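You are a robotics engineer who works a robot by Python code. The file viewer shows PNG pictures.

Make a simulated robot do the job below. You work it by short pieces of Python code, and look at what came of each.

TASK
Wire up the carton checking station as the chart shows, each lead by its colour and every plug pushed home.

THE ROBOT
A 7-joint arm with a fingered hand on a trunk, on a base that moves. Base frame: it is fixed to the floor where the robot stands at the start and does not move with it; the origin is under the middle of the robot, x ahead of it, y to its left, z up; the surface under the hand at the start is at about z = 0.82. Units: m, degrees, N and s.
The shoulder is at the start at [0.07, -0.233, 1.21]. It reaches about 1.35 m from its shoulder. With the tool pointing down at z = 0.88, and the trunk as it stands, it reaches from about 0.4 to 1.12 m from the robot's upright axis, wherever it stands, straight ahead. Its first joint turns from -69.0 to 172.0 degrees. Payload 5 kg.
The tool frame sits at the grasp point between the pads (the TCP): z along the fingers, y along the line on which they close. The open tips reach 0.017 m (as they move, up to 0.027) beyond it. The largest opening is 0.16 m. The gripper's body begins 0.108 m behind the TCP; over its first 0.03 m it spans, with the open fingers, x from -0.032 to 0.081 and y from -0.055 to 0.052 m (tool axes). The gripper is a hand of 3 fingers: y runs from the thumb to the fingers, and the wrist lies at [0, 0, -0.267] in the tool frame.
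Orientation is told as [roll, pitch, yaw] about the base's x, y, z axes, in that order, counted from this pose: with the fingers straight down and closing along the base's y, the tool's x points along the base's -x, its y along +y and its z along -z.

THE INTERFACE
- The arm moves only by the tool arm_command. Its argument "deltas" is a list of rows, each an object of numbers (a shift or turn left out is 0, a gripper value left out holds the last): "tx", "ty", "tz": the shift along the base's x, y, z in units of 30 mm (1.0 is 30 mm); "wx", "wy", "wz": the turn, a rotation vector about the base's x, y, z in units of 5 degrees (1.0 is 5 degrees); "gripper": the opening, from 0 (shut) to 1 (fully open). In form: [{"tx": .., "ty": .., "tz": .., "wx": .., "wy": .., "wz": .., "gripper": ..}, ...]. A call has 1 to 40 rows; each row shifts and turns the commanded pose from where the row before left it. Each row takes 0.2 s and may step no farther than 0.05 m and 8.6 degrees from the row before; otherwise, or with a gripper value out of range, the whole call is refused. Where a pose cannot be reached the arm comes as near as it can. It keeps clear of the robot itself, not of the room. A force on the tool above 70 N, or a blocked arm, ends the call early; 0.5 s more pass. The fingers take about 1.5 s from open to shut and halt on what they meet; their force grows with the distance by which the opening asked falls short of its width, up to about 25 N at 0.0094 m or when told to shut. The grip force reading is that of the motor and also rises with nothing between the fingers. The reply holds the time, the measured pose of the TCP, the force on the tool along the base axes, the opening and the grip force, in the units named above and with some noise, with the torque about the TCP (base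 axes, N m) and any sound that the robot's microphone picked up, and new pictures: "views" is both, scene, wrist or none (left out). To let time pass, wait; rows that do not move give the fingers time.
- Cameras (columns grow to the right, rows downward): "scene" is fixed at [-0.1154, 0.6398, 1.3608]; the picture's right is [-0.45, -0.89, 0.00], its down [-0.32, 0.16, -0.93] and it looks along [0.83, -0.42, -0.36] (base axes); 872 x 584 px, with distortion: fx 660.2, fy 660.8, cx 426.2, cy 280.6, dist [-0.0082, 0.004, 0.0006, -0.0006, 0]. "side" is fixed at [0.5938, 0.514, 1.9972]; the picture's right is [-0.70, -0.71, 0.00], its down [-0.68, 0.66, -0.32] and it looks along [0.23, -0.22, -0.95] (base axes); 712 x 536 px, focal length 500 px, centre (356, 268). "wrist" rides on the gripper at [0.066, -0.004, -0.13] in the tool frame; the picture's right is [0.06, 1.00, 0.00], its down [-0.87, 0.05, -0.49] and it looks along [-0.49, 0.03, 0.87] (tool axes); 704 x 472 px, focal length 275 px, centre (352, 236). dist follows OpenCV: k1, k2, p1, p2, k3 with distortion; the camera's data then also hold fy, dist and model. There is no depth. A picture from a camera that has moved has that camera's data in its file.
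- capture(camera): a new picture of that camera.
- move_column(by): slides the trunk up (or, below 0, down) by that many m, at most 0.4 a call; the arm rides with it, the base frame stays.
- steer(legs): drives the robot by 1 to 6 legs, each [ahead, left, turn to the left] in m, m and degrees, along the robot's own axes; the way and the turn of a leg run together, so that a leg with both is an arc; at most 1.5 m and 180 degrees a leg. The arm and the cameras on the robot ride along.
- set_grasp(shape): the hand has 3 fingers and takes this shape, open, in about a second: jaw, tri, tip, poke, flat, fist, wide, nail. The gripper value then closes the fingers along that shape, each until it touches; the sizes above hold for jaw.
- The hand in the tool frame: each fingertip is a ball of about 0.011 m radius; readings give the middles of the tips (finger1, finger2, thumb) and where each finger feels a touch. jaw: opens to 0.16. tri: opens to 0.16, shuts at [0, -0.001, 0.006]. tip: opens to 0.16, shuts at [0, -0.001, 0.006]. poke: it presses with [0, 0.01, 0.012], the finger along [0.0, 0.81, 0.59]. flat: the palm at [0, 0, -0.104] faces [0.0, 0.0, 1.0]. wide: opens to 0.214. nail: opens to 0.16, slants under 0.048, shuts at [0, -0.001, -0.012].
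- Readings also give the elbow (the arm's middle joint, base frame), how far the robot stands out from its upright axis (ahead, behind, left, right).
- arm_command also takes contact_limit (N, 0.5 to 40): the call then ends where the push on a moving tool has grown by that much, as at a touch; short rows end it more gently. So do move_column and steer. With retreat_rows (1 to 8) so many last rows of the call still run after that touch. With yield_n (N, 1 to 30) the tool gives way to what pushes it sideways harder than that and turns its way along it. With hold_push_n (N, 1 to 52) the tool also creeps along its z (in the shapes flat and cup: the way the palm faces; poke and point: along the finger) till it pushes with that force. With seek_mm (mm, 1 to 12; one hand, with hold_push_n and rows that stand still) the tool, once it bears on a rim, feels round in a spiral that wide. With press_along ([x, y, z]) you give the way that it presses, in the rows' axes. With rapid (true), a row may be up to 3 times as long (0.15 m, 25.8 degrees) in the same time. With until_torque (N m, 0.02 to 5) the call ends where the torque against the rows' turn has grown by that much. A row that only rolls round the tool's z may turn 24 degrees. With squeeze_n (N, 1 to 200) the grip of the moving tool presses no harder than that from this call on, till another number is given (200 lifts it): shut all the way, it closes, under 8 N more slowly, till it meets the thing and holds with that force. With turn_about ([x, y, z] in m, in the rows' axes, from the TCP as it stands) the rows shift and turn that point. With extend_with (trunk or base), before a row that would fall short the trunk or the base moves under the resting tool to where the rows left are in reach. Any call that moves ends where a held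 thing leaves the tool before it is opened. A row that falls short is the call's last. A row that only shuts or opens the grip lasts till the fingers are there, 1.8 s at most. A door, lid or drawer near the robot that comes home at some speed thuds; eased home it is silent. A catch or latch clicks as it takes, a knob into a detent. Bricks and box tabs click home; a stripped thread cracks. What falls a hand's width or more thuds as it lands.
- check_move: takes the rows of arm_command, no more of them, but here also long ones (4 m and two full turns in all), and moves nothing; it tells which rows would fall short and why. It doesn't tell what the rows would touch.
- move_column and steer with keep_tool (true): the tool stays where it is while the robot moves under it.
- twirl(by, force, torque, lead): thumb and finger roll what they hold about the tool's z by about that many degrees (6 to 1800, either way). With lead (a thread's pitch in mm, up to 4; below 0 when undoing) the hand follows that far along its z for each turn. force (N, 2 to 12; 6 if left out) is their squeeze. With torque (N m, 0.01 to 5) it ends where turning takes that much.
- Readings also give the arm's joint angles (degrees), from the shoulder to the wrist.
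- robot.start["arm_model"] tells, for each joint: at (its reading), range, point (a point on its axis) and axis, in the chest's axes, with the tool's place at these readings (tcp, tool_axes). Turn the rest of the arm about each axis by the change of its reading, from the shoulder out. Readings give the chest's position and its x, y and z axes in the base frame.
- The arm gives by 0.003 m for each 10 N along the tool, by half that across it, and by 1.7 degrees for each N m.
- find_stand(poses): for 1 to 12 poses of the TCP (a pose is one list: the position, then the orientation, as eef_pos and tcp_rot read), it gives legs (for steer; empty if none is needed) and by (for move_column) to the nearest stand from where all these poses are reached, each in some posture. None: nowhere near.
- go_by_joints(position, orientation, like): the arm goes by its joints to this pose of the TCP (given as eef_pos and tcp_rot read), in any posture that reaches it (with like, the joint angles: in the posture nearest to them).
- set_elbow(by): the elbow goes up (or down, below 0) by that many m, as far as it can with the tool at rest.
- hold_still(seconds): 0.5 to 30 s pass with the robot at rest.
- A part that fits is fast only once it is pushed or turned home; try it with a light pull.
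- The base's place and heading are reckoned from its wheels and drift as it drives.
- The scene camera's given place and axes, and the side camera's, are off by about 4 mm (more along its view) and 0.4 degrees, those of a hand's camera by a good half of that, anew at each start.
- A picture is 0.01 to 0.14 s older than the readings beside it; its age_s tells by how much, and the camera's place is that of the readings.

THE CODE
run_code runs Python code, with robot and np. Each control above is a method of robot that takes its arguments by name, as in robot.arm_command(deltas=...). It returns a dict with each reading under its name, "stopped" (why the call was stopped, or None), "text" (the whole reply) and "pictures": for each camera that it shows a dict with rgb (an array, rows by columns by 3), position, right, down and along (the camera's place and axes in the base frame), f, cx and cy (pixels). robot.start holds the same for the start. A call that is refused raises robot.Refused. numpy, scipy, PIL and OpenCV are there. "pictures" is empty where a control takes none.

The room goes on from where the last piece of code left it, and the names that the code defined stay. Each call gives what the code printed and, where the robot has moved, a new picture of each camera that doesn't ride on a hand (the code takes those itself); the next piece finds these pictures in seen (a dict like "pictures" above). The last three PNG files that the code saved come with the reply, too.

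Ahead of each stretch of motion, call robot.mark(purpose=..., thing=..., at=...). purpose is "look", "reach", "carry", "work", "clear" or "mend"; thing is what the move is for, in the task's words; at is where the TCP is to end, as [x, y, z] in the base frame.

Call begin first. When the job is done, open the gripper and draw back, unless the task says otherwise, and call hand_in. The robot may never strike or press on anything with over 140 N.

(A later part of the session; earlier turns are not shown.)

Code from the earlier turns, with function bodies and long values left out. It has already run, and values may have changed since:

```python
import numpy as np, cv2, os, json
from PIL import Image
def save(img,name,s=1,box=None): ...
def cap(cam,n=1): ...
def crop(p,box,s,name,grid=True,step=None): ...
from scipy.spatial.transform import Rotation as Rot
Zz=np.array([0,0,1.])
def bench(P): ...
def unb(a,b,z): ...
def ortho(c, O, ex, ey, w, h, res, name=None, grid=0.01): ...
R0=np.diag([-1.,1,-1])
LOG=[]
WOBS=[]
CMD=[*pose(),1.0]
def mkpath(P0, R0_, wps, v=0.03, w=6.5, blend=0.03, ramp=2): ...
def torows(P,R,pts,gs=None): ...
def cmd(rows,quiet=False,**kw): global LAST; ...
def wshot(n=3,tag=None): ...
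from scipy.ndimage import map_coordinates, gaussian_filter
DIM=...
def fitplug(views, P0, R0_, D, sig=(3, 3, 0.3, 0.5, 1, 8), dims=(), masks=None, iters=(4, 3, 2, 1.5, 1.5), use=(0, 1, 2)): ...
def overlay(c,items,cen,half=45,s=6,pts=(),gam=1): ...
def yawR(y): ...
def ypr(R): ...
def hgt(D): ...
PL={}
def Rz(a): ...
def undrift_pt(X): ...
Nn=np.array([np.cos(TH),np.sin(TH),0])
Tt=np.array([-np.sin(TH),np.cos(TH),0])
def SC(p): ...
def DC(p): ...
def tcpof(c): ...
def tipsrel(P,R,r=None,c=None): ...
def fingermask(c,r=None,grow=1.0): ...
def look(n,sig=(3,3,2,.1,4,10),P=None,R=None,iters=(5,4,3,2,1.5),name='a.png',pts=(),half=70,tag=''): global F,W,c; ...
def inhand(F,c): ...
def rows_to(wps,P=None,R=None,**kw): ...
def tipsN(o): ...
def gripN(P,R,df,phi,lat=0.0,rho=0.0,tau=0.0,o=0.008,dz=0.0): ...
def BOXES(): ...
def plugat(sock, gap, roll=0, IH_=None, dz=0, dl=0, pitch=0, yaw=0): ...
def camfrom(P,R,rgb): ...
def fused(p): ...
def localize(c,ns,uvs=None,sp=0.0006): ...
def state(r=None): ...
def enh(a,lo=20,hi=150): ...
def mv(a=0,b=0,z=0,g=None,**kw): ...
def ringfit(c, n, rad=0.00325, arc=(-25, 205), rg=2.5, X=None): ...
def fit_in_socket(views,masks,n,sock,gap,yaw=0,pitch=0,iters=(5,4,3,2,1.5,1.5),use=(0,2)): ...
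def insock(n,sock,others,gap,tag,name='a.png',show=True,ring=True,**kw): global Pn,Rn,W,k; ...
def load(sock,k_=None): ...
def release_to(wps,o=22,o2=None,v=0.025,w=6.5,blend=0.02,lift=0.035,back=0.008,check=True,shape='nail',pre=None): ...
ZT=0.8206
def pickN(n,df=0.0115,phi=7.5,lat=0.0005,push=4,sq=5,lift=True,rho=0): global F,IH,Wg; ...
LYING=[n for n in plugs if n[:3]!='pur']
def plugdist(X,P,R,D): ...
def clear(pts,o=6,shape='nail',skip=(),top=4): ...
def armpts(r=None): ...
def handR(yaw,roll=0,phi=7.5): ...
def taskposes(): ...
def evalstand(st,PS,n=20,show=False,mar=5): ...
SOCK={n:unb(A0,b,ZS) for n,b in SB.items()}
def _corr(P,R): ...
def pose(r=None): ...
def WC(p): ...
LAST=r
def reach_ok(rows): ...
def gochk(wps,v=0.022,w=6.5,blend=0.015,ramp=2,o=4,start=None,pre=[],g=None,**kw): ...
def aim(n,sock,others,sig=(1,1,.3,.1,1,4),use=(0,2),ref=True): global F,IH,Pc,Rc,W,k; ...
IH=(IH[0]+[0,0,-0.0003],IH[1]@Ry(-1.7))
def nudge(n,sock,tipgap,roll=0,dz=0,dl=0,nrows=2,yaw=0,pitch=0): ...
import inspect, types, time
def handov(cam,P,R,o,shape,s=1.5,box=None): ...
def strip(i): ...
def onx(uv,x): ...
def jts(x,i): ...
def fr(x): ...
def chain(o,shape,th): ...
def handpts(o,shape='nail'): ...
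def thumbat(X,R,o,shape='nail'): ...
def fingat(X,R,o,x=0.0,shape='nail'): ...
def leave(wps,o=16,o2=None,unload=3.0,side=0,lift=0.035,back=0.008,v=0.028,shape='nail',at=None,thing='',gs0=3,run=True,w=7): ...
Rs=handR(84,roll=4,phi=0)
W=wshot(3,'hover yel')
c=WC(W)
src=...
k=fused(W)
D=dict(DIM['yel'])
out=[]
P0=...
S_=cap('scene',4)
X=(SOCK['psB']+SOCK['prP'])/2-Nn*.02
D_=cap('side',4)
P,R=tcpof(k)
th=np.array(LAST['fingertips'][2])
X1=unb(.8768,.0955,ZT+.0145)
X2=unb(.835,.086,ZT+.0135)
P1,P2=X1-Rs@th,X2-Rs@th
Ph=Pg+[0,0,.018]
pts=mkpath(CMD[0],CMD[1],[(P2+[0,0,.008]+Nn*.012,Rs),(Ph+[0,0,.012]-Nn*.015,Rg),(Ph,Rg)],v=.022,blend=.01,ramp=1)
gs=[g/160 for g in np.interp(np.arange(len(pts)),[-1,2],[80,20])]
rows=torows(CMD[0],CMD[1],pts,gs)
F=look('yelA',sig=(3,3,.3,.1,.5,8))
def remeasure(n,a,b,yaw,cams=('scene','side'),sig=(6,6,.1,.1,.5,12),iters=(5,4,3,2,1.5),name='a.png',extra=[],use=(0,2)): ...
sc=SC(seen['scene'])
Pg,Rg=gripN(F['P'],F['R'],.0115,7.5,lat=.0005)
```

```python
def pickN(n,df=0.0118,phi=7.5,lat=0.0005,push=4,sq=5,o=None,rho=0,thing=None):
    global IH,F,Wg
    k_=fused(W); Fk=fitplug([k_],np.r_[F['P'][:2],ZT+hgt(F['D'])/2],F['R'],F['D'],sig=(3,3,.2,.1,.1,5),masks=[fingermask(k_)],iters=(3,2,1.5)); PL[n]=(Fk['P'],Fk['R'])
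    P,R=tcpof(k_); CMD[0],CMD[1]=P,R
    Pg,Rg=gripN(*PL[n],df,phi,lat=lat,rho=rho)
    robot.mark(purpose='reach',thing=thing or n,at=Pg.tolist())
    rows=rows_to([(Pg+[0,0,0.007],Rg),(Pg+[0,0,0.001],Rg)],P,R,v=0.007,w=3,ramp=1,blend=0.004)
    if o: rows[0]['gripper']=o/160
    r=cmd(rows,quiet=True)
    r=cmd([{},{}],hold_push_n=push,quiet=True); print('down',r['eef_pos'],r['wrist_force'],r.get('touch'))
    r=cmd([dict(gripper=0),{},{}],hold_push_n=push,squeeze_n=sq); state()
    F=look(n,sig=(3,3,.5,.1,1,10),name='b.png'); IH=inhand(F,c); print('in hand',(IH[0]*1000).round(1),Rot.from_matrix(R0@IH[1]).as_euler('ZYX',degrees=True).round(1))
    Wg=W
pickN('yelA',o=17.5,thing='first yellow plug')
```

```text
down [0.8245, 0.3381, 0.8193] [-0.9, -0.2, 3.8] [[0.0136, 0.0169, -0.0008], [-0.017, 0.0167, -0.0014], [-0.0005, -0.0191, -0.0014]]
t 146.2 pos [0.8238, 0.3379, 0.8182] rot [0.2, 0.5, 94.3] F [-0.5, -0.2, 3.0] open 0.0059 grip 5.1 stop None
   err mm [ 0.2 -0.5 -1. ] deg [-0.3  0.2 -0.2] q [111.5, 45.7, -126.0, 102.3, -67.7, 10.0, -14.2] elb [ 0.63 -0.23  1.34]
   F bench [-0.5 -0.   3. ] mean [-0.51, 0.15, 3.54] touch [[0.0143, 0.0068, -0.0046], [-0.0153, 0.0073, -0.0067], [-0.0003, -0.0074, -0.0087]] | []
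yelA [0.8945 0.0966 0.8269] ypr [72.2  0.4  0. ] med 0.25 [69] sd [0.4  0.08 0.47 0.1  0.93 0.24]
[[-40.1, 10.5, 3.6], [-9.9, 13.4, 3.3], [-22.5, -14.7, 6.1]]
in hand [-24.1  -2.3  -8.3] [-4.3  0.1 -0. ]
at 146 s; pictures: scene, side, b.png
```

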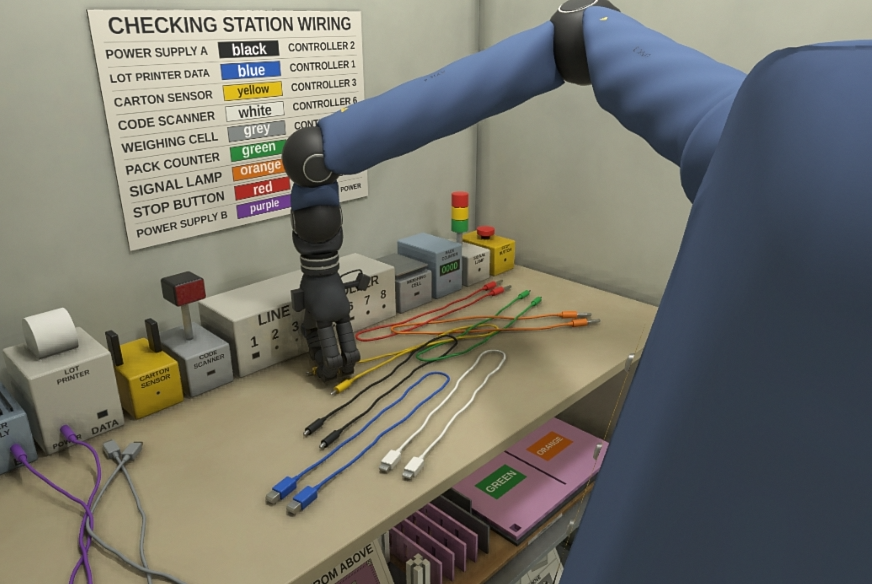

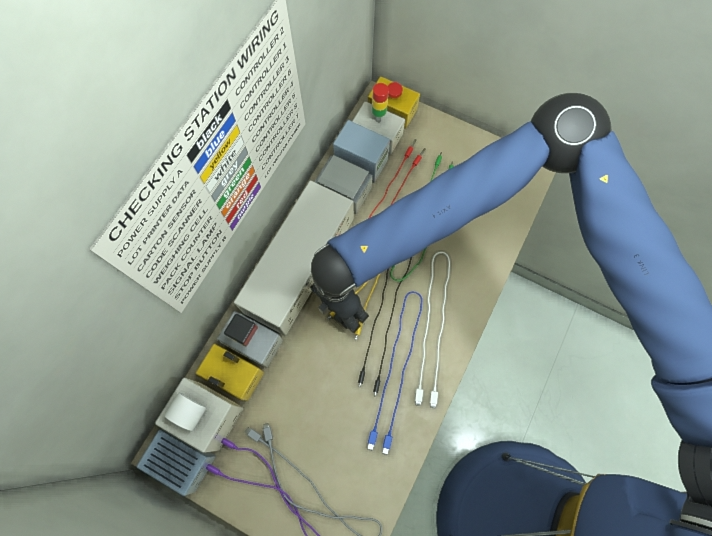

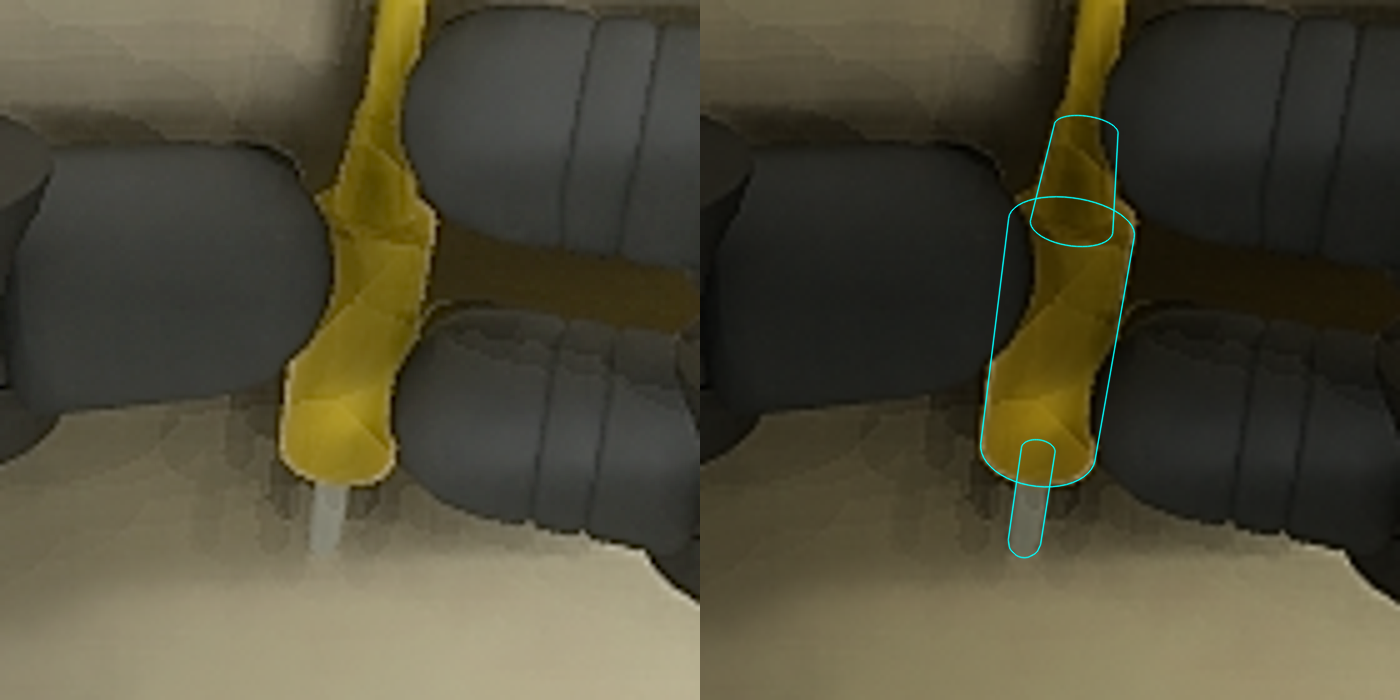

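```python
def carry(n,sock,via=(),roll=0,gap=0.007,lift=3,thing='',v=0.022,sq=22,shape='nail',o=2,pre=0.02,up=0.008):
    if n in LYING: LYING.remove(n)
    P,R=pose(); CMD[0],CMD[1]=P,R; D=DIM[n[:3]]
    P1,R1=plugat(sock,D['pl']+gap,roll=roll); Pl=P+[0,0,.008*lift]
    pts=mkpath(Pl,R,list(via)+[(P1-Nn*pre+[0,0,up],R1),(P1,R1)],v=v,w=6.5,blend=.015,ramp=2)
    rows=torows(Pl,R,pts); r0=[mv(z=8)]*lift
    print(len(rows),'rows',clear(pts,o=o,shape=shape,skip=['table']),'end',clear(pts[-1:],o=o,shape=shape),'home',clear([plugat(sock,0,roll=roll)],o=o,shape=shape))
    if not reach_ok(r0+rows): raise RuntimeError('reach')
    robot.mark(purpose='carry',thing=thing,at=P1.tolist())
    if lift: r=cmd(r0,quiet=True); print('lift',r['opening'],r['finger_force'],r['touch'])
    if lift and r['finger_force']<2: raise RuntimeError('lost')
    r=cmd(rows,squeeze_n=sq); state(); print(r['fingertips']); return r
carry('yelA','c3',via=[(unb(.878,.075,.858),handR(55))],thing='yellow plug to CONTROLLER 3')
aim('yelA','c3',['c2','c4','c5','c1'],use=(0,1,2))
```

```text
15 rows {'ctl': (10.2, 'th.2.00'), 'yelB': (23.4, 'f1.1.00'), 'scan': (57.2, 'f2.2.00'), 'head': (84.3, 'f2.2.00')} end {'ctl': (20.7, 'f2.0.00'), 'table': (23.6, 'f1.0.00'), 'scan': (57.2, 'f2.2.00'), 'yelB': (65.1, 'f1.0.00')} home {'ctl': (-0.3, 'f2.0.00'), 'table': (23.6, 'f1.0.00'), 'scan': (49.4, 'f2.2.00'), 'head': (68.9, 'f2.2.00')}
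lift 0.0053 5.0 [[0.0131, 0.0028, -0.009], [-0.0142, 0.0043, -0.0095], [-0.0004, -0.0056, -0.0102]]
t 150.7 pos [0.8593, 0.3546, 0.8429] rot [-0.4, -0.2, 22.3] F [0.2, -0.8, 0.3] open 0.0033 grip 4.6 stop None
   err mm [ 1.2  0.2 -0.3] deg [-0.3 -0.3  0.2] q [108.2, 45.1, -118.3, 96.4, -73.6, 10.3, 53.6] elb [ 0.64 -0.22  1.32]
   F bench [-0.1 -0.8  0.3] mean None touch [[0.0136, 0.0027, -0.0075], [-0.0155, 0.0043, -0.0076], [-0.0008, -0.006, -0.0084]] | []
[[0.0146, 0.0114, -0.0108], [-0.0148, 0.0116, -0.0105], [0.0003, -0.0154, -0.0134]]
loc shift [ 1.91 -1.14 -0.04] [-0.15 -0.03 -0.12] {'c3': [-0.0, -0.1], 'c2': [0.4, -0.1], 'c4': [-1.3, -0.4], 'c5': [1.7, 4.8], 'c1': [9.4, 6.8]}
in hand [-22.5  -2.1  -8.2] [-4.3 -0.2 -0. ] [0.26 0.09 0.28 0.1  0.93 0.28] tips [[-38.0, 10.7, 2.8], [-8.7, 13.1, 2.4], [-21.7, -15.0, 5.3]]
tip rel socket [-5.4 -0.3 -0.5] ypr [ 0.1 -0.5 -0.5]
at 151 s; pictures: scene, side, a.png
```

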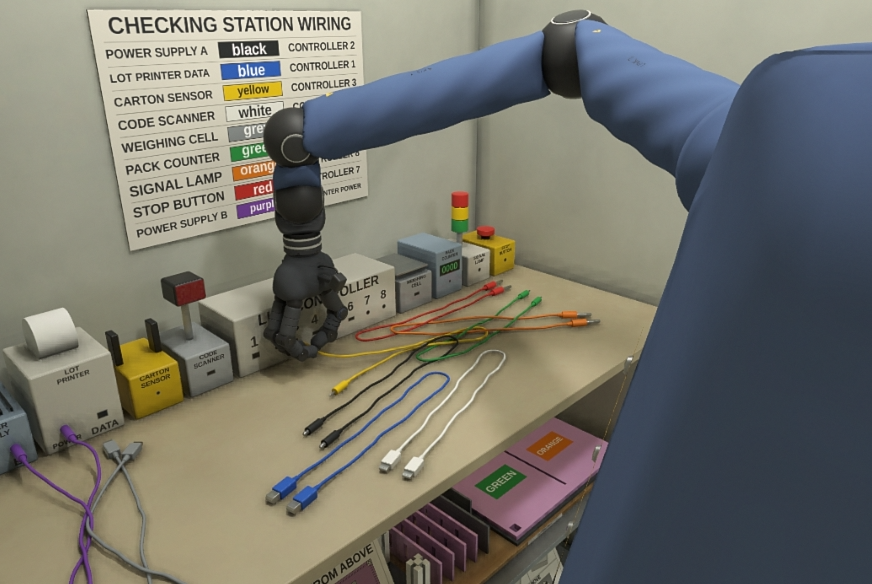

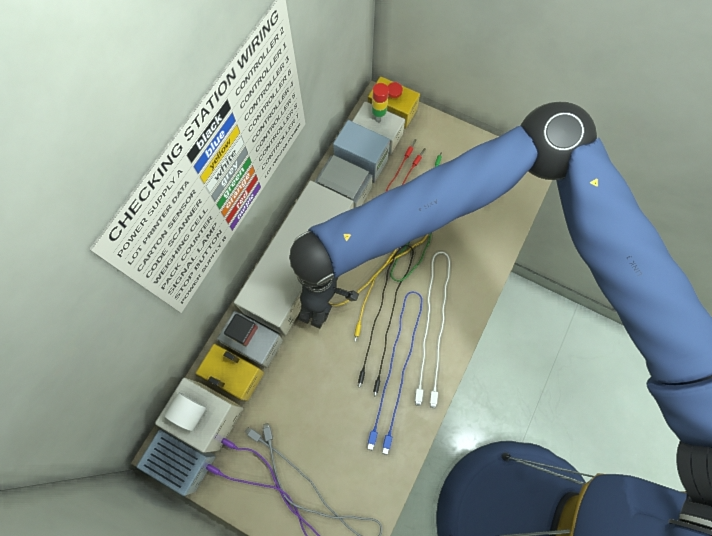

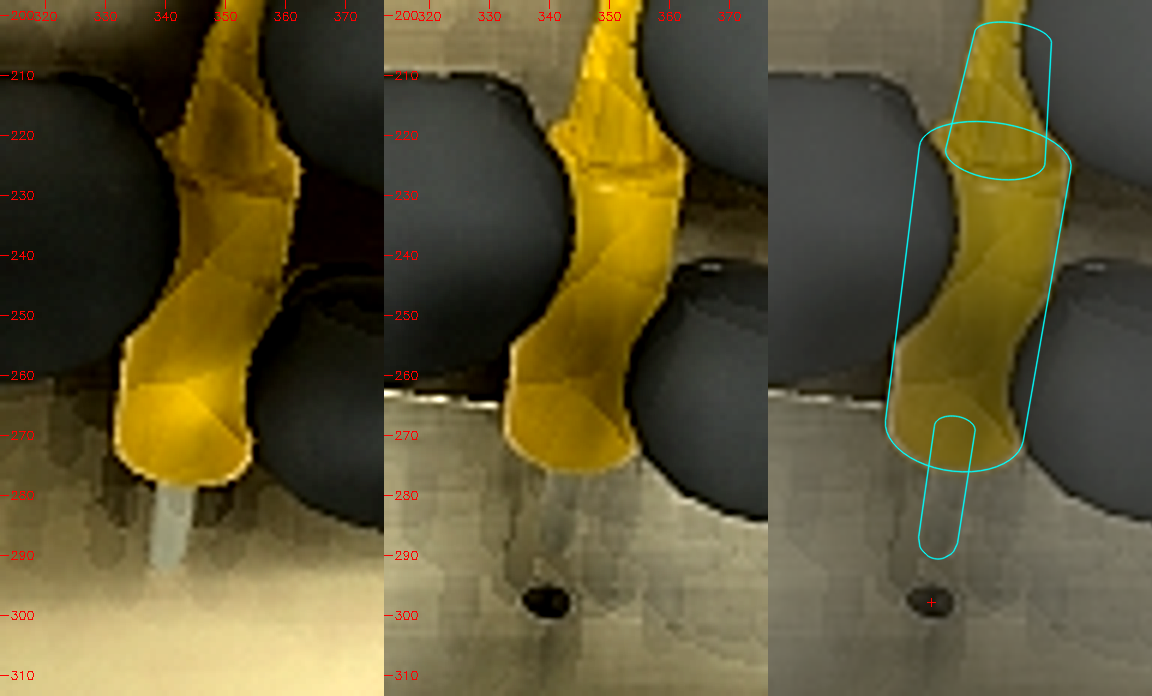

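```python
a=crop(W,(140,230,560,400),3,None,False); a=(255*(a/255.)**.8).astype(np.uint8)
for n_ in('c1','c2','c3','c4','c5','c6','c7'):
    u=(k.proj(SOCK[n_])-[140,230])*3; cv2.drawMarker(a,(int(u[0]),int(u[1])),(255,0,0),cv2.MARKER_CROSS,9,1)
Image.fromarray(a).save('a.png')
for rows,kw,r in LOG[-22:]: print(r['t'],len(rows),{a:b for a,b in kw.items() if a!='press_along'},[round(x['gripper'],2) for x in rows if 'gripper' in x][-1:],r['opening'],r['finger_force'])
```

```text
76.2 6 {'hold_push_n': 16} [] 0.0001 10.0
77.2 5 {'squeeze_n': 5} [] 0.0001 2.9
81.9 14 {} [0.14] 0.0208 0.2
83.1 4 {} [] 0.0207 0.1
83.9 2 {'hold_push_n': 4} [] 0.0222 0.1
85.0 3 {'hold_push_n': 4, 'squeeze_n': 5} [0] 0.0044 3.9
86.4 4 {} [] 0.0045 5.0
89.8 14 {'squeeze_n': 22} [] 0.0013 15.0
100.3 7 {} [] 0.0012 15.6
106.2 2 {} [] 0.0011 15.7
115.3 4 {'contact_limit': 5} [] 0.0007 22.0
132.1 6 {'hold_push_n': 16, 'seek_mm': 1.5} [] 0.0001 22.4
133.6 6 {'hold_push_n': 17} [] 0.0001 21.6
134.8 2 {'squeeze_n': 5} [0.1] 0.016 0.1
139.3 20 {} [0.5] 0.0797 0.0
141.5 9 {} [] 0.0808 0.0
143.5 7 {} [0.12] 0.0209 0.0
144.6 4 {} [0.11] 0.0169 0.1
145.1 2 {'hold_push_n': 4} [] 0.017 0.0
146.2 3 {'hold_push_n': 4, 'squeeze_n': 5} [0] 0.0059 5.1
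147.2 3 {} [] 0.0053 5.0
150.7 15 {'squeeze_n': 22} [] 0.0033 4.6
at 151 s; pictures: a.png
```

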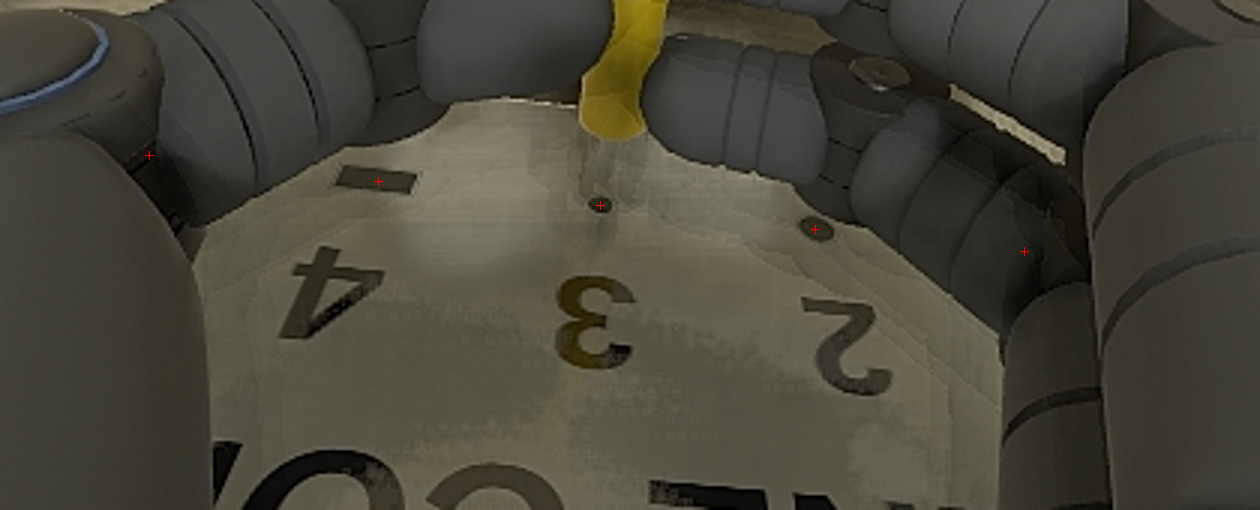

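```python
aim('yelA','c3',['c2','c4'],use=(0,2))
robot.mark(purpose='work',thing='yellow plug into CONTROLLER 3',at=plugat('c3',0)[0].tolist())
rows=nudge('yelA','c3',0.002,nrows=1); r=cmd(rows)
aim('yelA','c3',['c2','c4'],use=(0,2))
```

```text
loc shift [ 1.89 -1.15  0.03] [-0.    0.01 -0.02] {'c3': [0.0, -0.0], 'c2': [0.5, 0.1], 'c4': [-1.2, -0.4]}
in hand [-22.5  -2.   -8.2] [-4.1 -0.4 -0. ] [0.26 0.12 0.28 0.1  0.97 0.35] tips [[-38.0, 10.7, 2.9], [-8.7, 13.0, 2.4], [-21.8, -15.0, 5.4]]
tip rel socket [-5.4 -0.1 -0.4] ypr [ 0.4 -0.7 -0.3]
t 151.4 pos [0.8626, 0.357, 0.844] rot [0.2, 0.2, 21.9] F [0.0, -0.4, 0.6] open 0.0032 grip 5.1 stop None
   err mm [-1.4  1.5  0.5] deg [ 0.2 -0.2 -0. ] q [108.1, 45.0, -118.2, 95.6, -73.7, 11.0, 53.4] elb [ 0.64 -0.22  1.32]
loc shift [ 1.96 -1.66 -0.35] [ 0.03  0.03 -0.1 ] {'c3': [0.0, 0.0], 'c2': [4.7, -2.4], 'c4': [-1.0, -0.4]}
in hand [-22.7  -2.1  -8.2] [-4.  -0.5 -0. ] [0.27 0.13 0.28 0.1  0.98 0.37] tips [[-38.1, 10.9, 4.1], [-8.8, 13.1, 2.4], [-21.9, -14.9, 5.4]]
tip rel socket [-1.8 -0.3  0.4] ypr [-0.  -0.3  0.1]
at 151 s; pictures: scene, side, a.png
```

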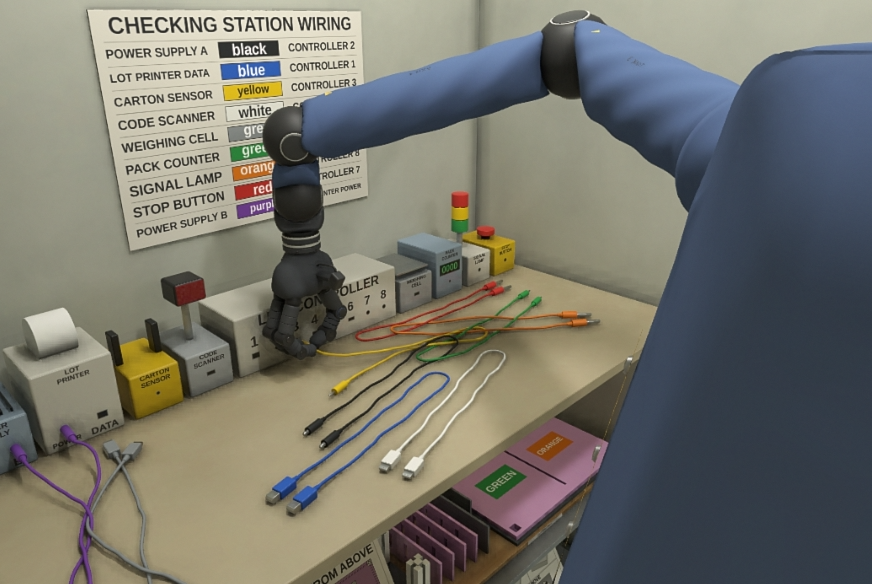

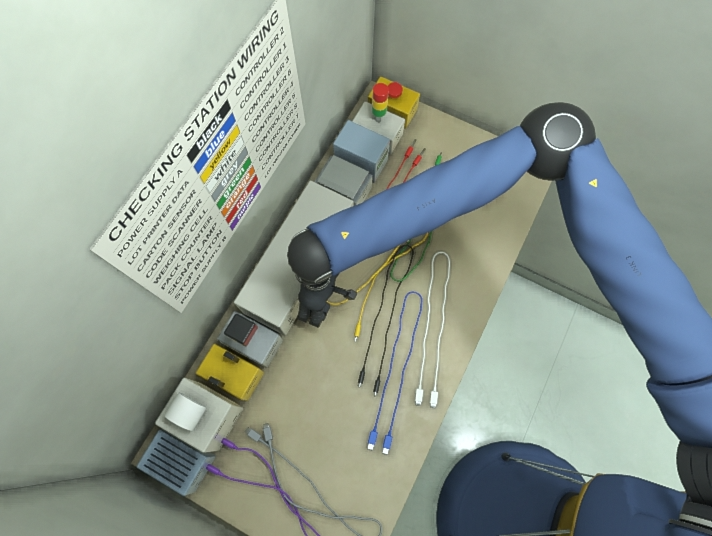

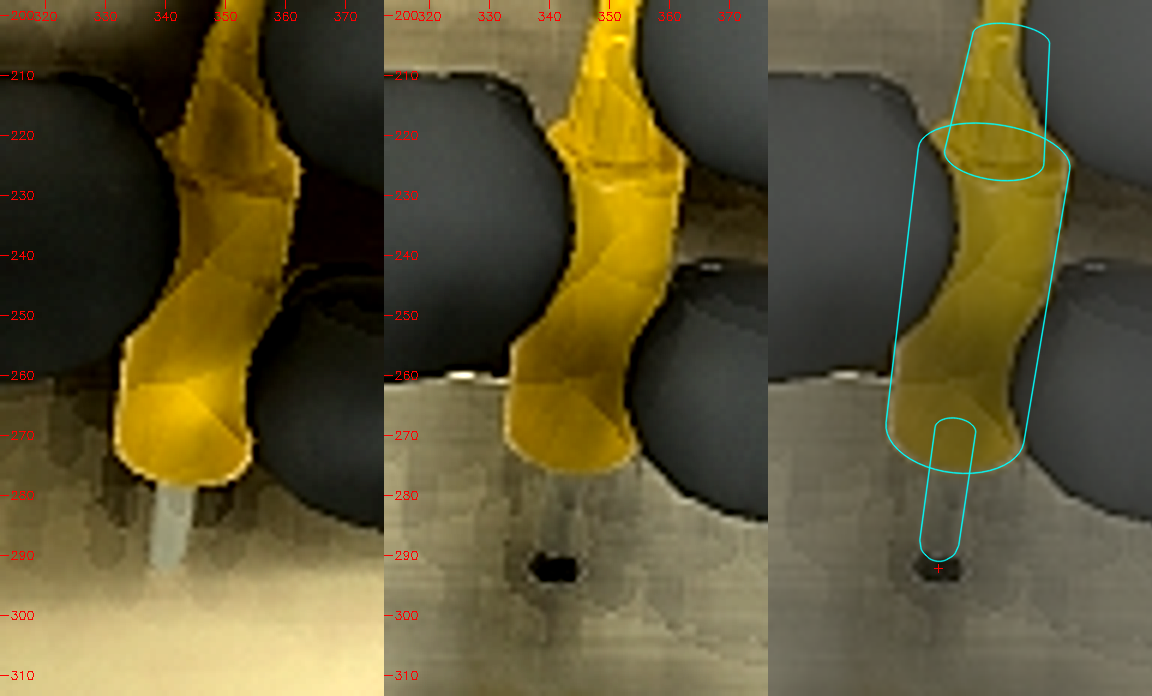

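```python
Ps=pose()[0]; CMD[0],CMD[1]=pose()
r=cmd([mv(1.5,0.3,-0.4)]+[mv(2)]*6,contact_limit=3,squeeze_n=22); state()
print('moved',(bench(pose()[0]-Ps)*1000).round(1),r['fingertips'])
Wprev=W; W=wshot(3,'c3 in1'); k=localize(fused(W),['c4'])
def pair(*Ws,box=(300,195,396,310),s=6,name='a.png'):
    Image.fromarray(np.hstack([enh(crop(w_,box,s,None)) for w_ in Ws])).save(name)
pair(Wprev,W)
```

```text
t 152.7 pos [0.8654, 0.3569, 0.8427] rot [0.3, 0.3, 21.9] F [-1.5, 0.7, -0.3] open 0.0026 grip 11.9 stop stopped in row 4: the force on the tool changed by as much as was asked; the commanded pose now lies on the row's line, as far along as the tool got
   err mm [-10.9  -1.3  -0.9] deg [ 0.1  0.1 -0. ] q [108.2, 44.6, -118.9, 95.1, -73.1, 11.4, 53.3] elb [ 0.64 -0.22  1.32]
   F bench [-1.2  1.1 -0.3] mean None touch [[0.0087, 0.0026, -0.0017], [-0.0115, 0.004, -0.0035], [-0.002, -0.0055, -0.0025]] | []
moved [ 2.6 -1.  -1.3] [[0.0146, 0.0098, -0.0127], [-0.0148, 0.0116, -0.0105], [0.0003, -0.0154, -0.0134]]
loc shift [2.31 0.16 1.39] [-0.03 -0.04  0.07] {'c4': [-0.0, -0.0]}
at 153 s; pictures: scene, side, a.png
```

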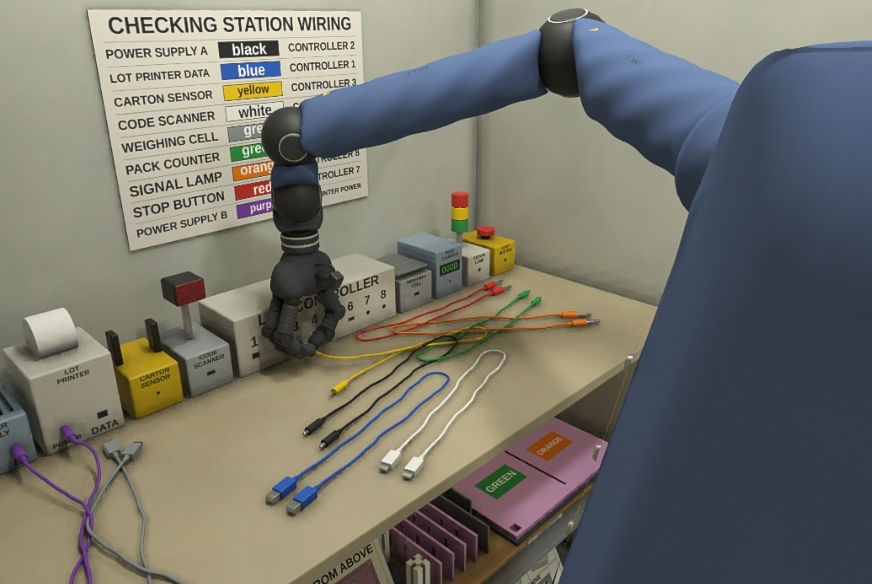

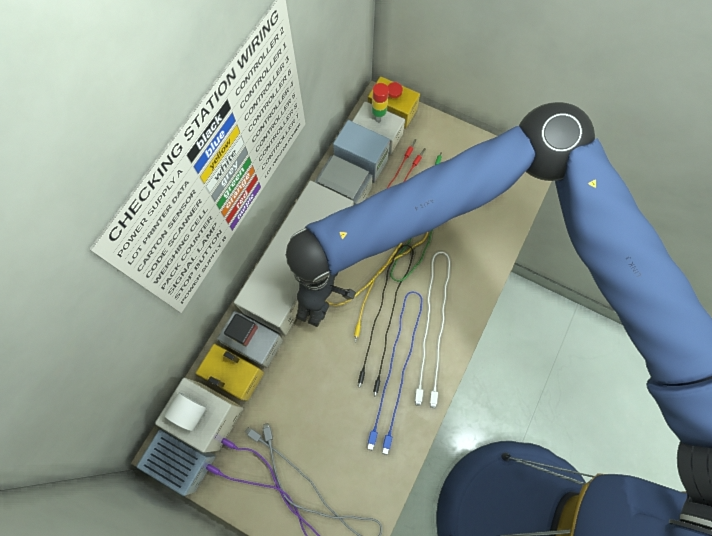

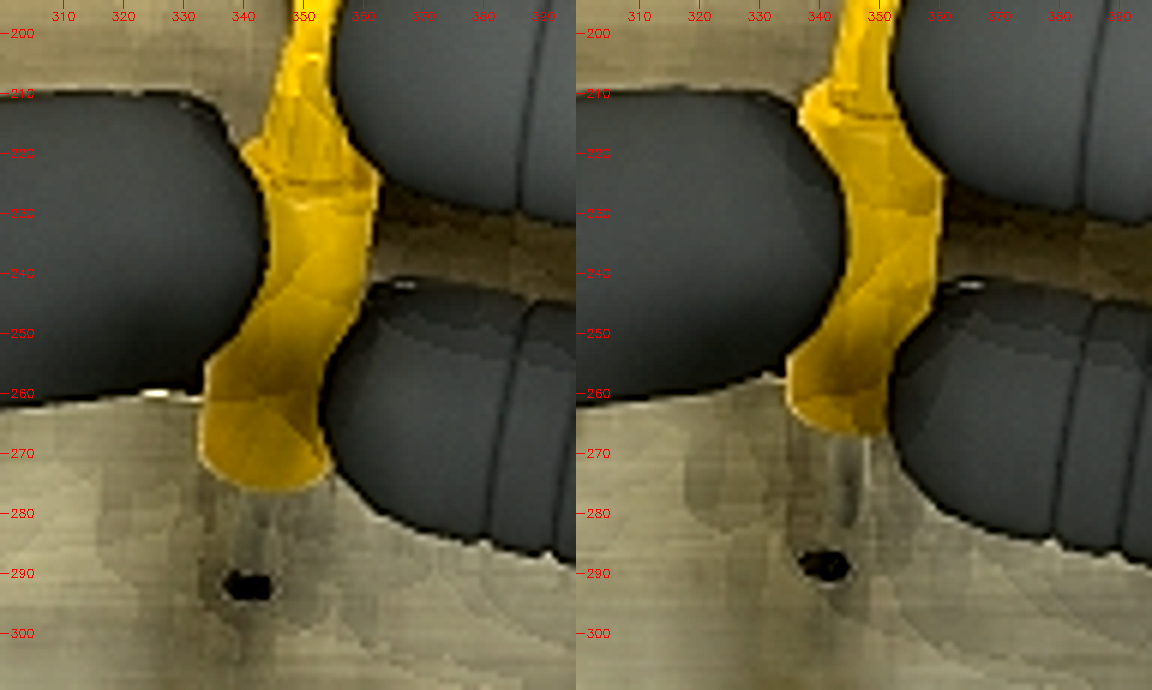

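```python
k=localize(fused(W),['c3','c4']); Pc,Rc=tcpof(k); D=DIM['yel']
S_=cap('scene',4); sc=SC(S_)
best=[]
for dz,dx in((0,7),(3,4.5),(5,3)):
    P0=Pc+Rc@(IH[0]+np.array([dx,1,dz])/1000); R0_=Rc@IH[1]@Rz(3)
    Fq=fitplug([k],P0,R0_,D,sig=(3,2,3,.1,6,5),masks=[fingermask(k)],use=(0,1,2),iters=(4,3,2,1.5,1.5)); ih=inhand(Fq,k)
    print((ih[0]*1000).round(1),ypr(Fq['R']).round(1),Fq['sd'],round(Fq['med'],2),Fq['n'],'tip',(bench(Fq['P']+Fq['R'][:,0]*D['pl']-SOCK['c3'])*1000).round(1),tipsrel(Fq['P'],Fq['R'],c=k).tolist()); best.append(Fq)
Image.fromarray(np.hstack([overlay(k,[(q['P'],q['R'],D)],best[0]['P']-best[0]['R'][:,0]*.008,50,5,gam=.8) for q in best])).save('a.png')
Image.fromarray(np.hstack([overlay(sc,[],SOCK['c3']-Nn*.03,25,10,gam=.7)]+[overlay(sc,[(q['P'],q['R'],D)],SOCK['c3']-Nn*.03,25,10,gam=.7) for q in best[::2]])).save('b.png')
```

```text
loc shift [ 1.54 -0.7   0.22] [-0.03 -0.01  0.04] {'c3': [0.0, 0.0], 'c4': [-1.1, -2.8]}
[-17.5  -1.5  -7.5] [ 2.5 -0.4  0.2] [0.53 0.08 0.73 0.1  1.62 0.24] 0.16 [62] tip [-4.5  0.6 -0.2] [[-32.4, 10.4, 5.5], [-3.0, 13.0, 3.0], [-17.3, -14.4, 6.0]]
[-17.8  -1.5  -7.1] [ 2.5 -0.8  0.2] [0.55 0.08 0.75 0.1  1.69 0.25] 0.17 [62] tip [-4.3  0.6 -0.5] [[-32.6, 10.4, 6.2], [-3.3, 13.0, 3.5], [-17.6, -14.4, 6.6]]
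[-18.2  -1.5  -6.6] [ 2.5 -1.   0.2] [0.63 0.08 0.86 0.1  1.65 0.25] 0.18 [62] tip [-3.9  0.7 -1. ] [[-32.9, 10.4, 6.8], [-3.6, 13.0, 4.0], [-17.9, -14.4, 7.2]]
at 153 s; pictures: a.png, b.png
```

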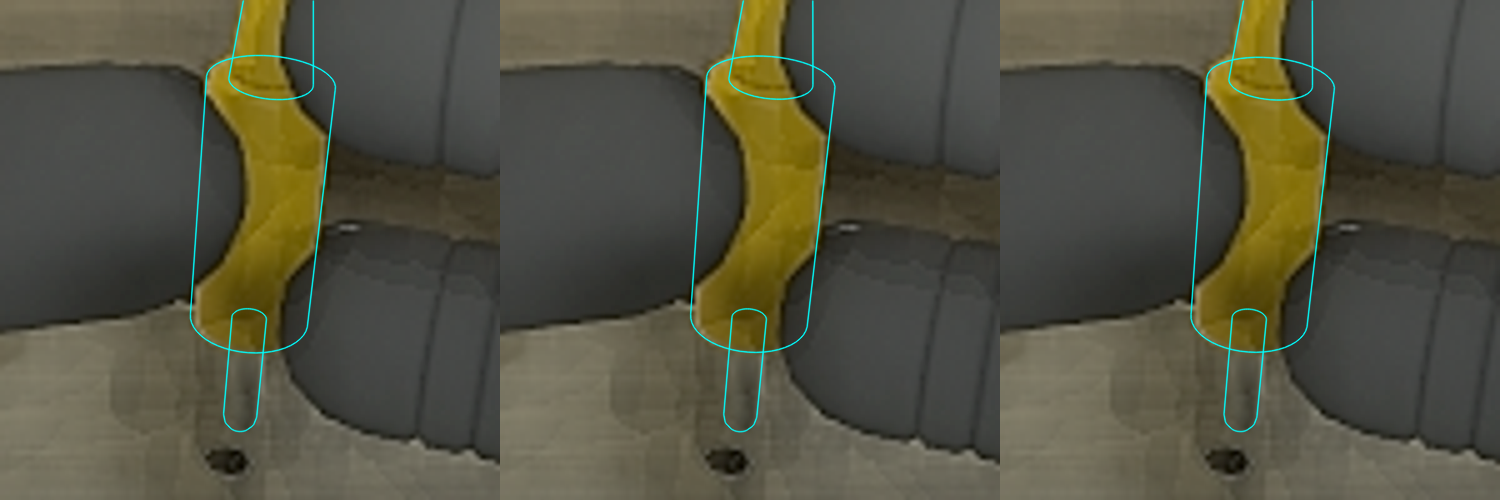

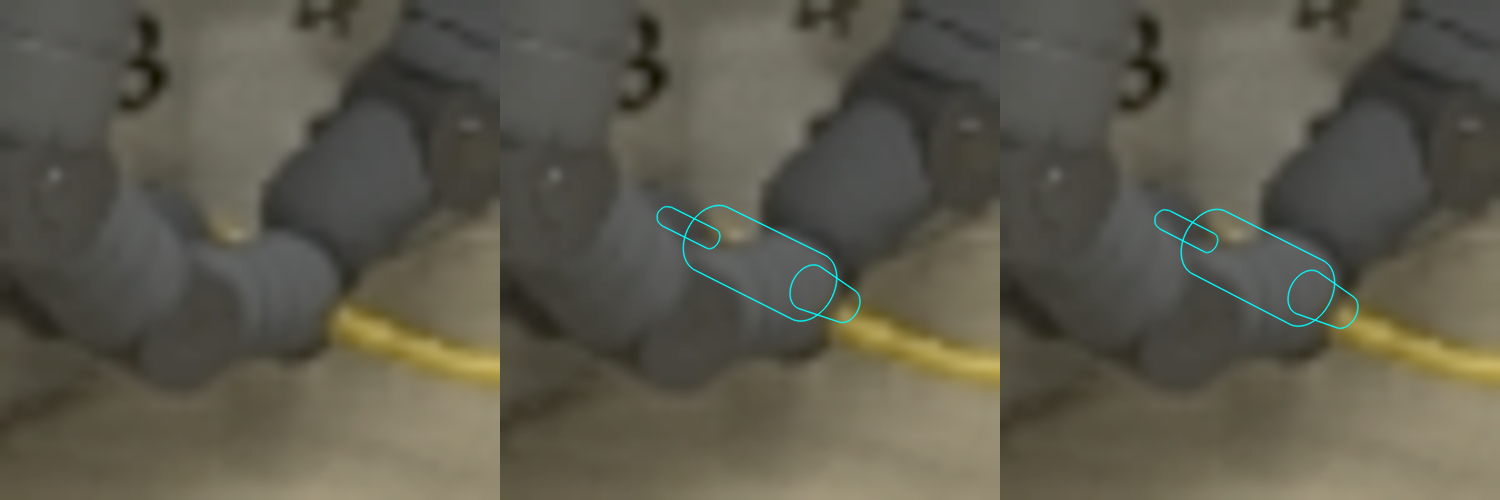

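```python
uv=sc.proj(SOCK['c3']-Nn*.03); box=(int(uv[0])-25,int(uv[1])-25,int(uv[0])+25,int(uv[1])+25)
D_=cap('side',4); dc=DC(D_); uv2=dc.proj(SOCK['c3']-Nn*.03); box2=(int(uv2[0])-25,int(uv2[1])-25,int(uv2[0])+25,int(uv2[1])+25)
Image.fromarray(np.hstack([handov(sc,Pc,Rc,3,'nail',s=12,box=box),handov(dc,Pc,Rc,3,'nail',s=12,box=box2)])).save('a.png')
for i in range(4):
    r=robot.capture(camera='wrist'); print({a:r.get(a) for a in('wrist_force','touch','finger_force','opening','fingertips')})
Image.fromarray(np.hstack([enh(crop(w_,(322,200,372,300),10,None),10,200) for w_ in (Wprev,W)])).save('b.png')
```

```text
{'wrist_force': None, 'touch': None, 'finger_force': None, 'opening': None, 'fingertips': None}
{'wrist_force': None, 'touch': None, 'finger_force': None, 'opening': None, 'fingertips': None}
{'wrist_force': None, 'touch': None, 'finger_force': None, 'opening': None, 'fingertips': None}
{'wrist_force': None, 'touch': None, 'finger_force': None, 'opening': None, 'fingertips': None}
at 153 s; pictures: a.png, b.png
```

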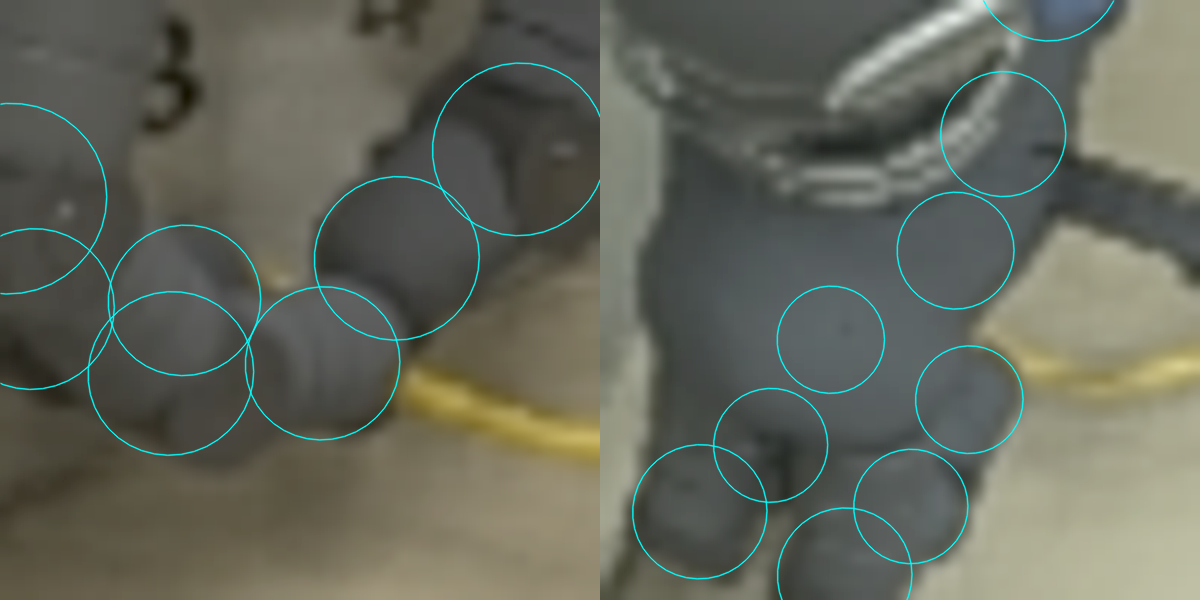

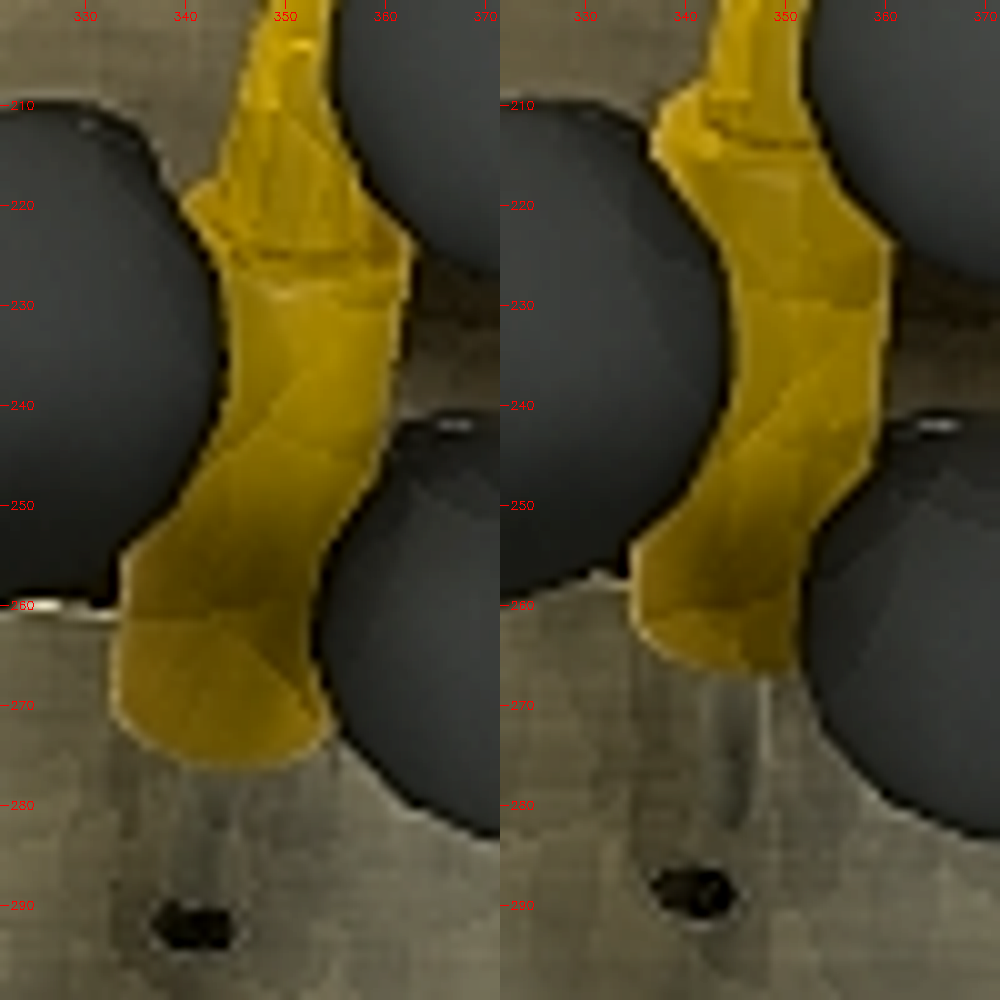

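```python
def rectfit(c,n,hw,hh,X=None):
    X=SOCK[n] if X is None else X; g=gaussian_filter(c.rgb.astype(float).mean(2),0.4); u=np.linspace(-.8,.8,9)
    q=[];nn=[]
    for (e1,h1,e2,h2) in((Tt,hw,Zz,hh),(Zz,hh,Tt,hw)):
        for s in(-1,1):
            pts=c.proj(X+s*h2*e2+u[:,None]*h1*e1); t=pts[-1]-pts[0]; n_=np.array([t[1],-t[0]])/np.linalg.norm(t); n_*=np.sign((pts[4]-c.proj(X))@n_); q.append(pts); nn.append(np.tile(n_,(9,1)))
    q=np.vstack(q); nn=np.vstack(nn); best=None
    for dx in np.arange(-5,5.01,.2):
        for dy in np.arange(-5,5.01,.2):
            a=q+[dx,dy]-.5; v=map_coordinates(g,(a+0.7*nn).T[::-1],order=1)-map_coordinates(g,(a-0.7*nn).T[::-1],order=1); v=np.sqrt(np.clip(v,0,None)).mean()
            if best is None or v>best[0]: best=(v,dx,dy)
    return c.proj(X)+best[1:]
ks=[]
for w_ in WOBS[-4:]:
    k0=fused(w_); u3=ringfit(k0,'c3',rad=.0022,arc=(-20,200)); k1=localize(k0,['c3'],{'c3':u3}); ks.append(k1)
    print(w_['tag'],u3.round(2),'loc',(bench(tcpof(k1)[0]-SOCK['c3'])*1000).round(2),'read',(bench(pose(w_['r'])[0]-SOCK['c3'])*1000).round(1),'cam',(bench(tcpof(WC(w_))[0]-SOCK['c3'])*1000).round(1))
Image.fromarray(np.vstack([ortho(k1,SOCK['c3']-Tt*.012,-Tt,-Zz,.08,.02,.00007,None,grid=.005) for k1 in ks[1:]])).save('a.png')
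```

```text
loc shift [ 1.45 -1.14  0.77] [ 0.01 -0.02 -0.04] {'c3': [0.0, -0.0]}
aim c3 [340.16 298.02] loc [-42.39   0.05  -8.14] read [-44.    0.6  -8.6] cam [-43.7   1.7  -9.2]
loc shift [ 1.32 -1.15  0.72] [ 0.01 -0.02 -0.04] {'c3': [0.0, -0.0]}
aim c3 [340.16 298.27] loc [-4.252e+01  4.000e-02 -8.190e+00] read [-44.    0.6  -8.6] cam [-43.7   1.7  -9.2]
loc shift [ 1.31 -1.71  0.58] [ 0.01 -0.01 -0.05] {'c3': [0.0, -0.0]}
aim c3 [341.38 292.5 ] loc [-39.27   0.14  -6.85] read [-40.1   1.9  -7.5] cam [-41.1   1.8  -7.3]
loc shift [ 1.15 -0.51  0.75] [ 0.01 -0.02 -0.02] {'c3': [0.0, -0.0]}
c3 in1 [341.31 289.09] loc [-36.51   0.48  -7.27] read [-37.5   1.   -8.8] cam [-37.9   1.   -7.2]
at 153 s; pictures: a.png
```

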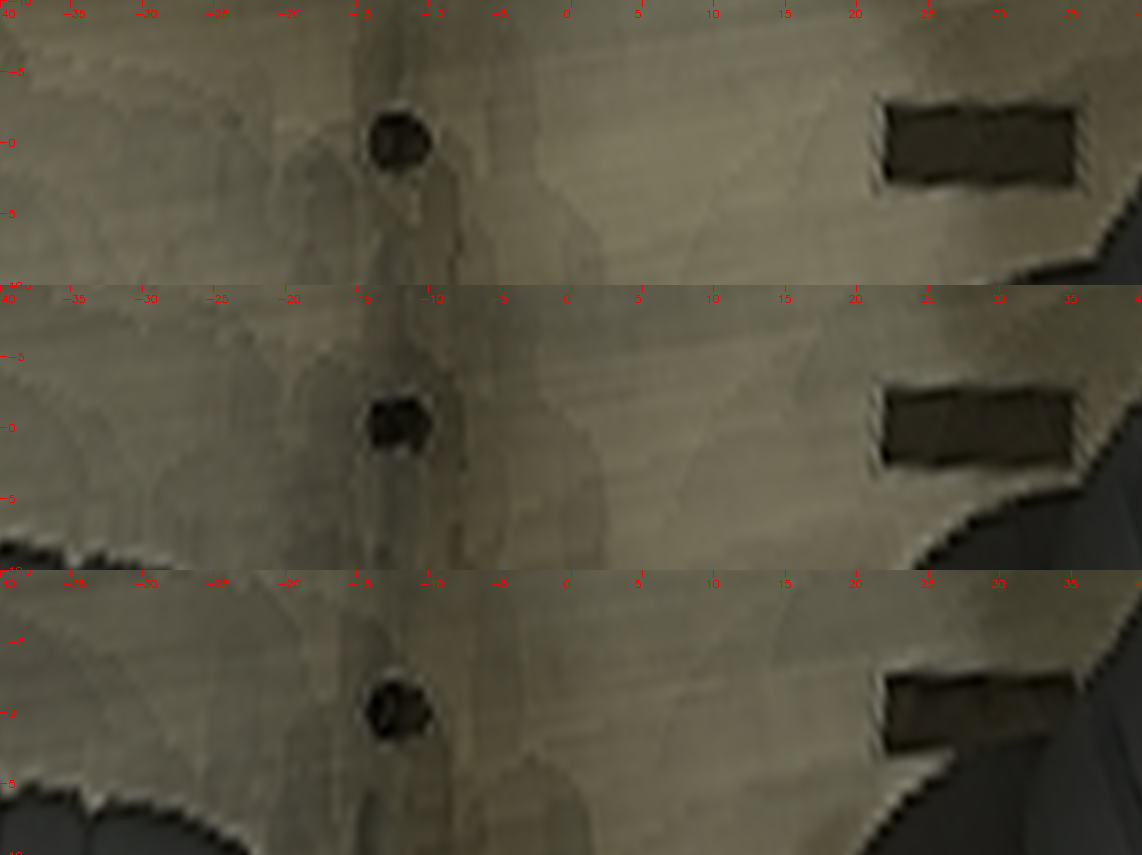

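```python
for rows,kw,r in LOG:
    if 40<r['t']<78:
        d=sum(np.array([x.get(q,0) for q in('tx','ty','tz')]) for x in rows)*30
        print(r['t'],len(rows),bench(d).round(1),{a:b for a,b in kw.items() if a!='press_along'},'F',bench(np.array(r['wrist_force'],float)).round(1),'P',(bench(pose(r)[0]-SOCK['prP'])*1000).round(1),r['opening'],r['finger_force'],(r['stopped'] or '')[:18], [l for l in r['text'].split('\n') if 'heard' in l])
Image.fromarray(np.hstack([enh(crop(WOBS[i],(322,205,372,305),5,None),10,170) for i in (22,23,24,25,41,42)])).save('a.png')
```

```text
41.7 3 [0. 0. 0.] {'squeeze_n': 200} F [-0.9 -0.   0. ] P [-124.3 -197.8   14.9] 0.0559 0.1  []
44.4 11 [-27.2 -21.1 -37.2] {} F [-0.8  0.4  0.5] P [-151.1 -220.6  -22. ] 0.0559 0.0  []
46.1 6 [14.5 22.9 -6.4] {} F [-0.5  1.1  0.7] P [-136.3 -197.9  -27.9] 0.0264 6.7  []
47.3 4 [ 0.   0.  -1.5] {'hold_push_n': 3} F [ 0.3 -0.1  3.3] P [-136.5 -196.4  -33.3] 0.0211 0.1  []
48.6 4 [0. 0. 0.] {'hold_push_n': 3, 'squeeze_n': 5} F [-0.2  0.1  3.8] P [-135.1 -196.1  -33.4] 0.005 4.4  []
50.2 5 [ 0.  0. 33.] {} F [ 0.2  0.5 -0.4] P [-136.6 -195.2   -1.7] 0.0049 5.5  []
53.9 14 [ 96.3 198.9  -6.5] {'squeeze_n': 9} F [-1.  -0.3  0.4] P [-39.3   4.3  -7.8] 0.0041 9.0  []
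56.0 12 [15.5  1.3 -0.6] {'contact_limit': 4} F [0.2 0.4 0.7] P [-33.9   4.1  -8.3] 0.0042 9.2 stopped in row 8:  []
58.6 9 [9.4 0.  1.5] {'contact_limit': 8} F [-2.6 -2.2  1.1] P [-25.1   3.7  -6.3] 0.0039 9.0 stopped in row 9:  []
60.4 6 [-9.2  0.  -2.7] {} F [0.2 0.4 0.3] P [-35.    3.7  -7.6] 0.01 0.0  []
61.7 3 [0. 0. 0.] {'squeeze_n': 25} F [-0.7 -0.7  1.2] P [-35.2   3.7  -7.7] 0.0021 5.3  []
62.7 4 [ 0.   0.  -0.4] {} F [0.2 0.3 0.8] P [-35.3   3.8  -7.8] 0.0021 5.0  []
63.4 3 [0. 0. 0.] {'squeeze_n': 20} F [ 0.6 -0.4  1.1] P [-35.3   3.8  -7.8] 0.0021 5.3  []
66.3 8 [-11.5   0.4  -3.5] {'squeeze_n': 8} F [ 0.1 -0.  -0.6] P [-46.    4.3 -13.7] 0.0012 3.5  []
68.9 11 [10.8  0.   0. ] {'contact_limit': 20} F [-5.1 -0.5  0.1] P [-42.9   5.5 -13.9] 0.0001 7.9 stopped in row 10: []
70.2 6 [-0.  -2.   0.4] {'hold_push_n': 15} F [-14.8  -0.2  -0.1] P [-42.3   2.9 -14. ] 0.0001 8.6  []
71.6 6 [ 0.  -0.6  0.4] {'hold_push_n': 27, 'squeeze_n': 14} F [-26.4  -0.2   1.1] P [-40.4   5.1 -15.3] 0.0001 14.0  []
73.4 8 [ 0.  -0.6  3.5] {'hold_push_n': 12, 'squeeze_n': 10} F [-9.2  0.8 -1.2] P [-41.7   2.  -10.6] 0.0001 9.9  []
76.2 6 [0. 0. 0.] {'hold_push_n': 16} F [-17.4   0.2   0.5] P [-36.6   2.9 -11.2] 0.0001 10.0  ['heard: snap']
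77.2 5 [-6.  0.  0.] {'squeeze_n': 5} F [-0.2  1.3 -0.9] P [-39.2   1.4 -11.1] 0.0001 2.9  []
at 153 s; pictures: a.png
```

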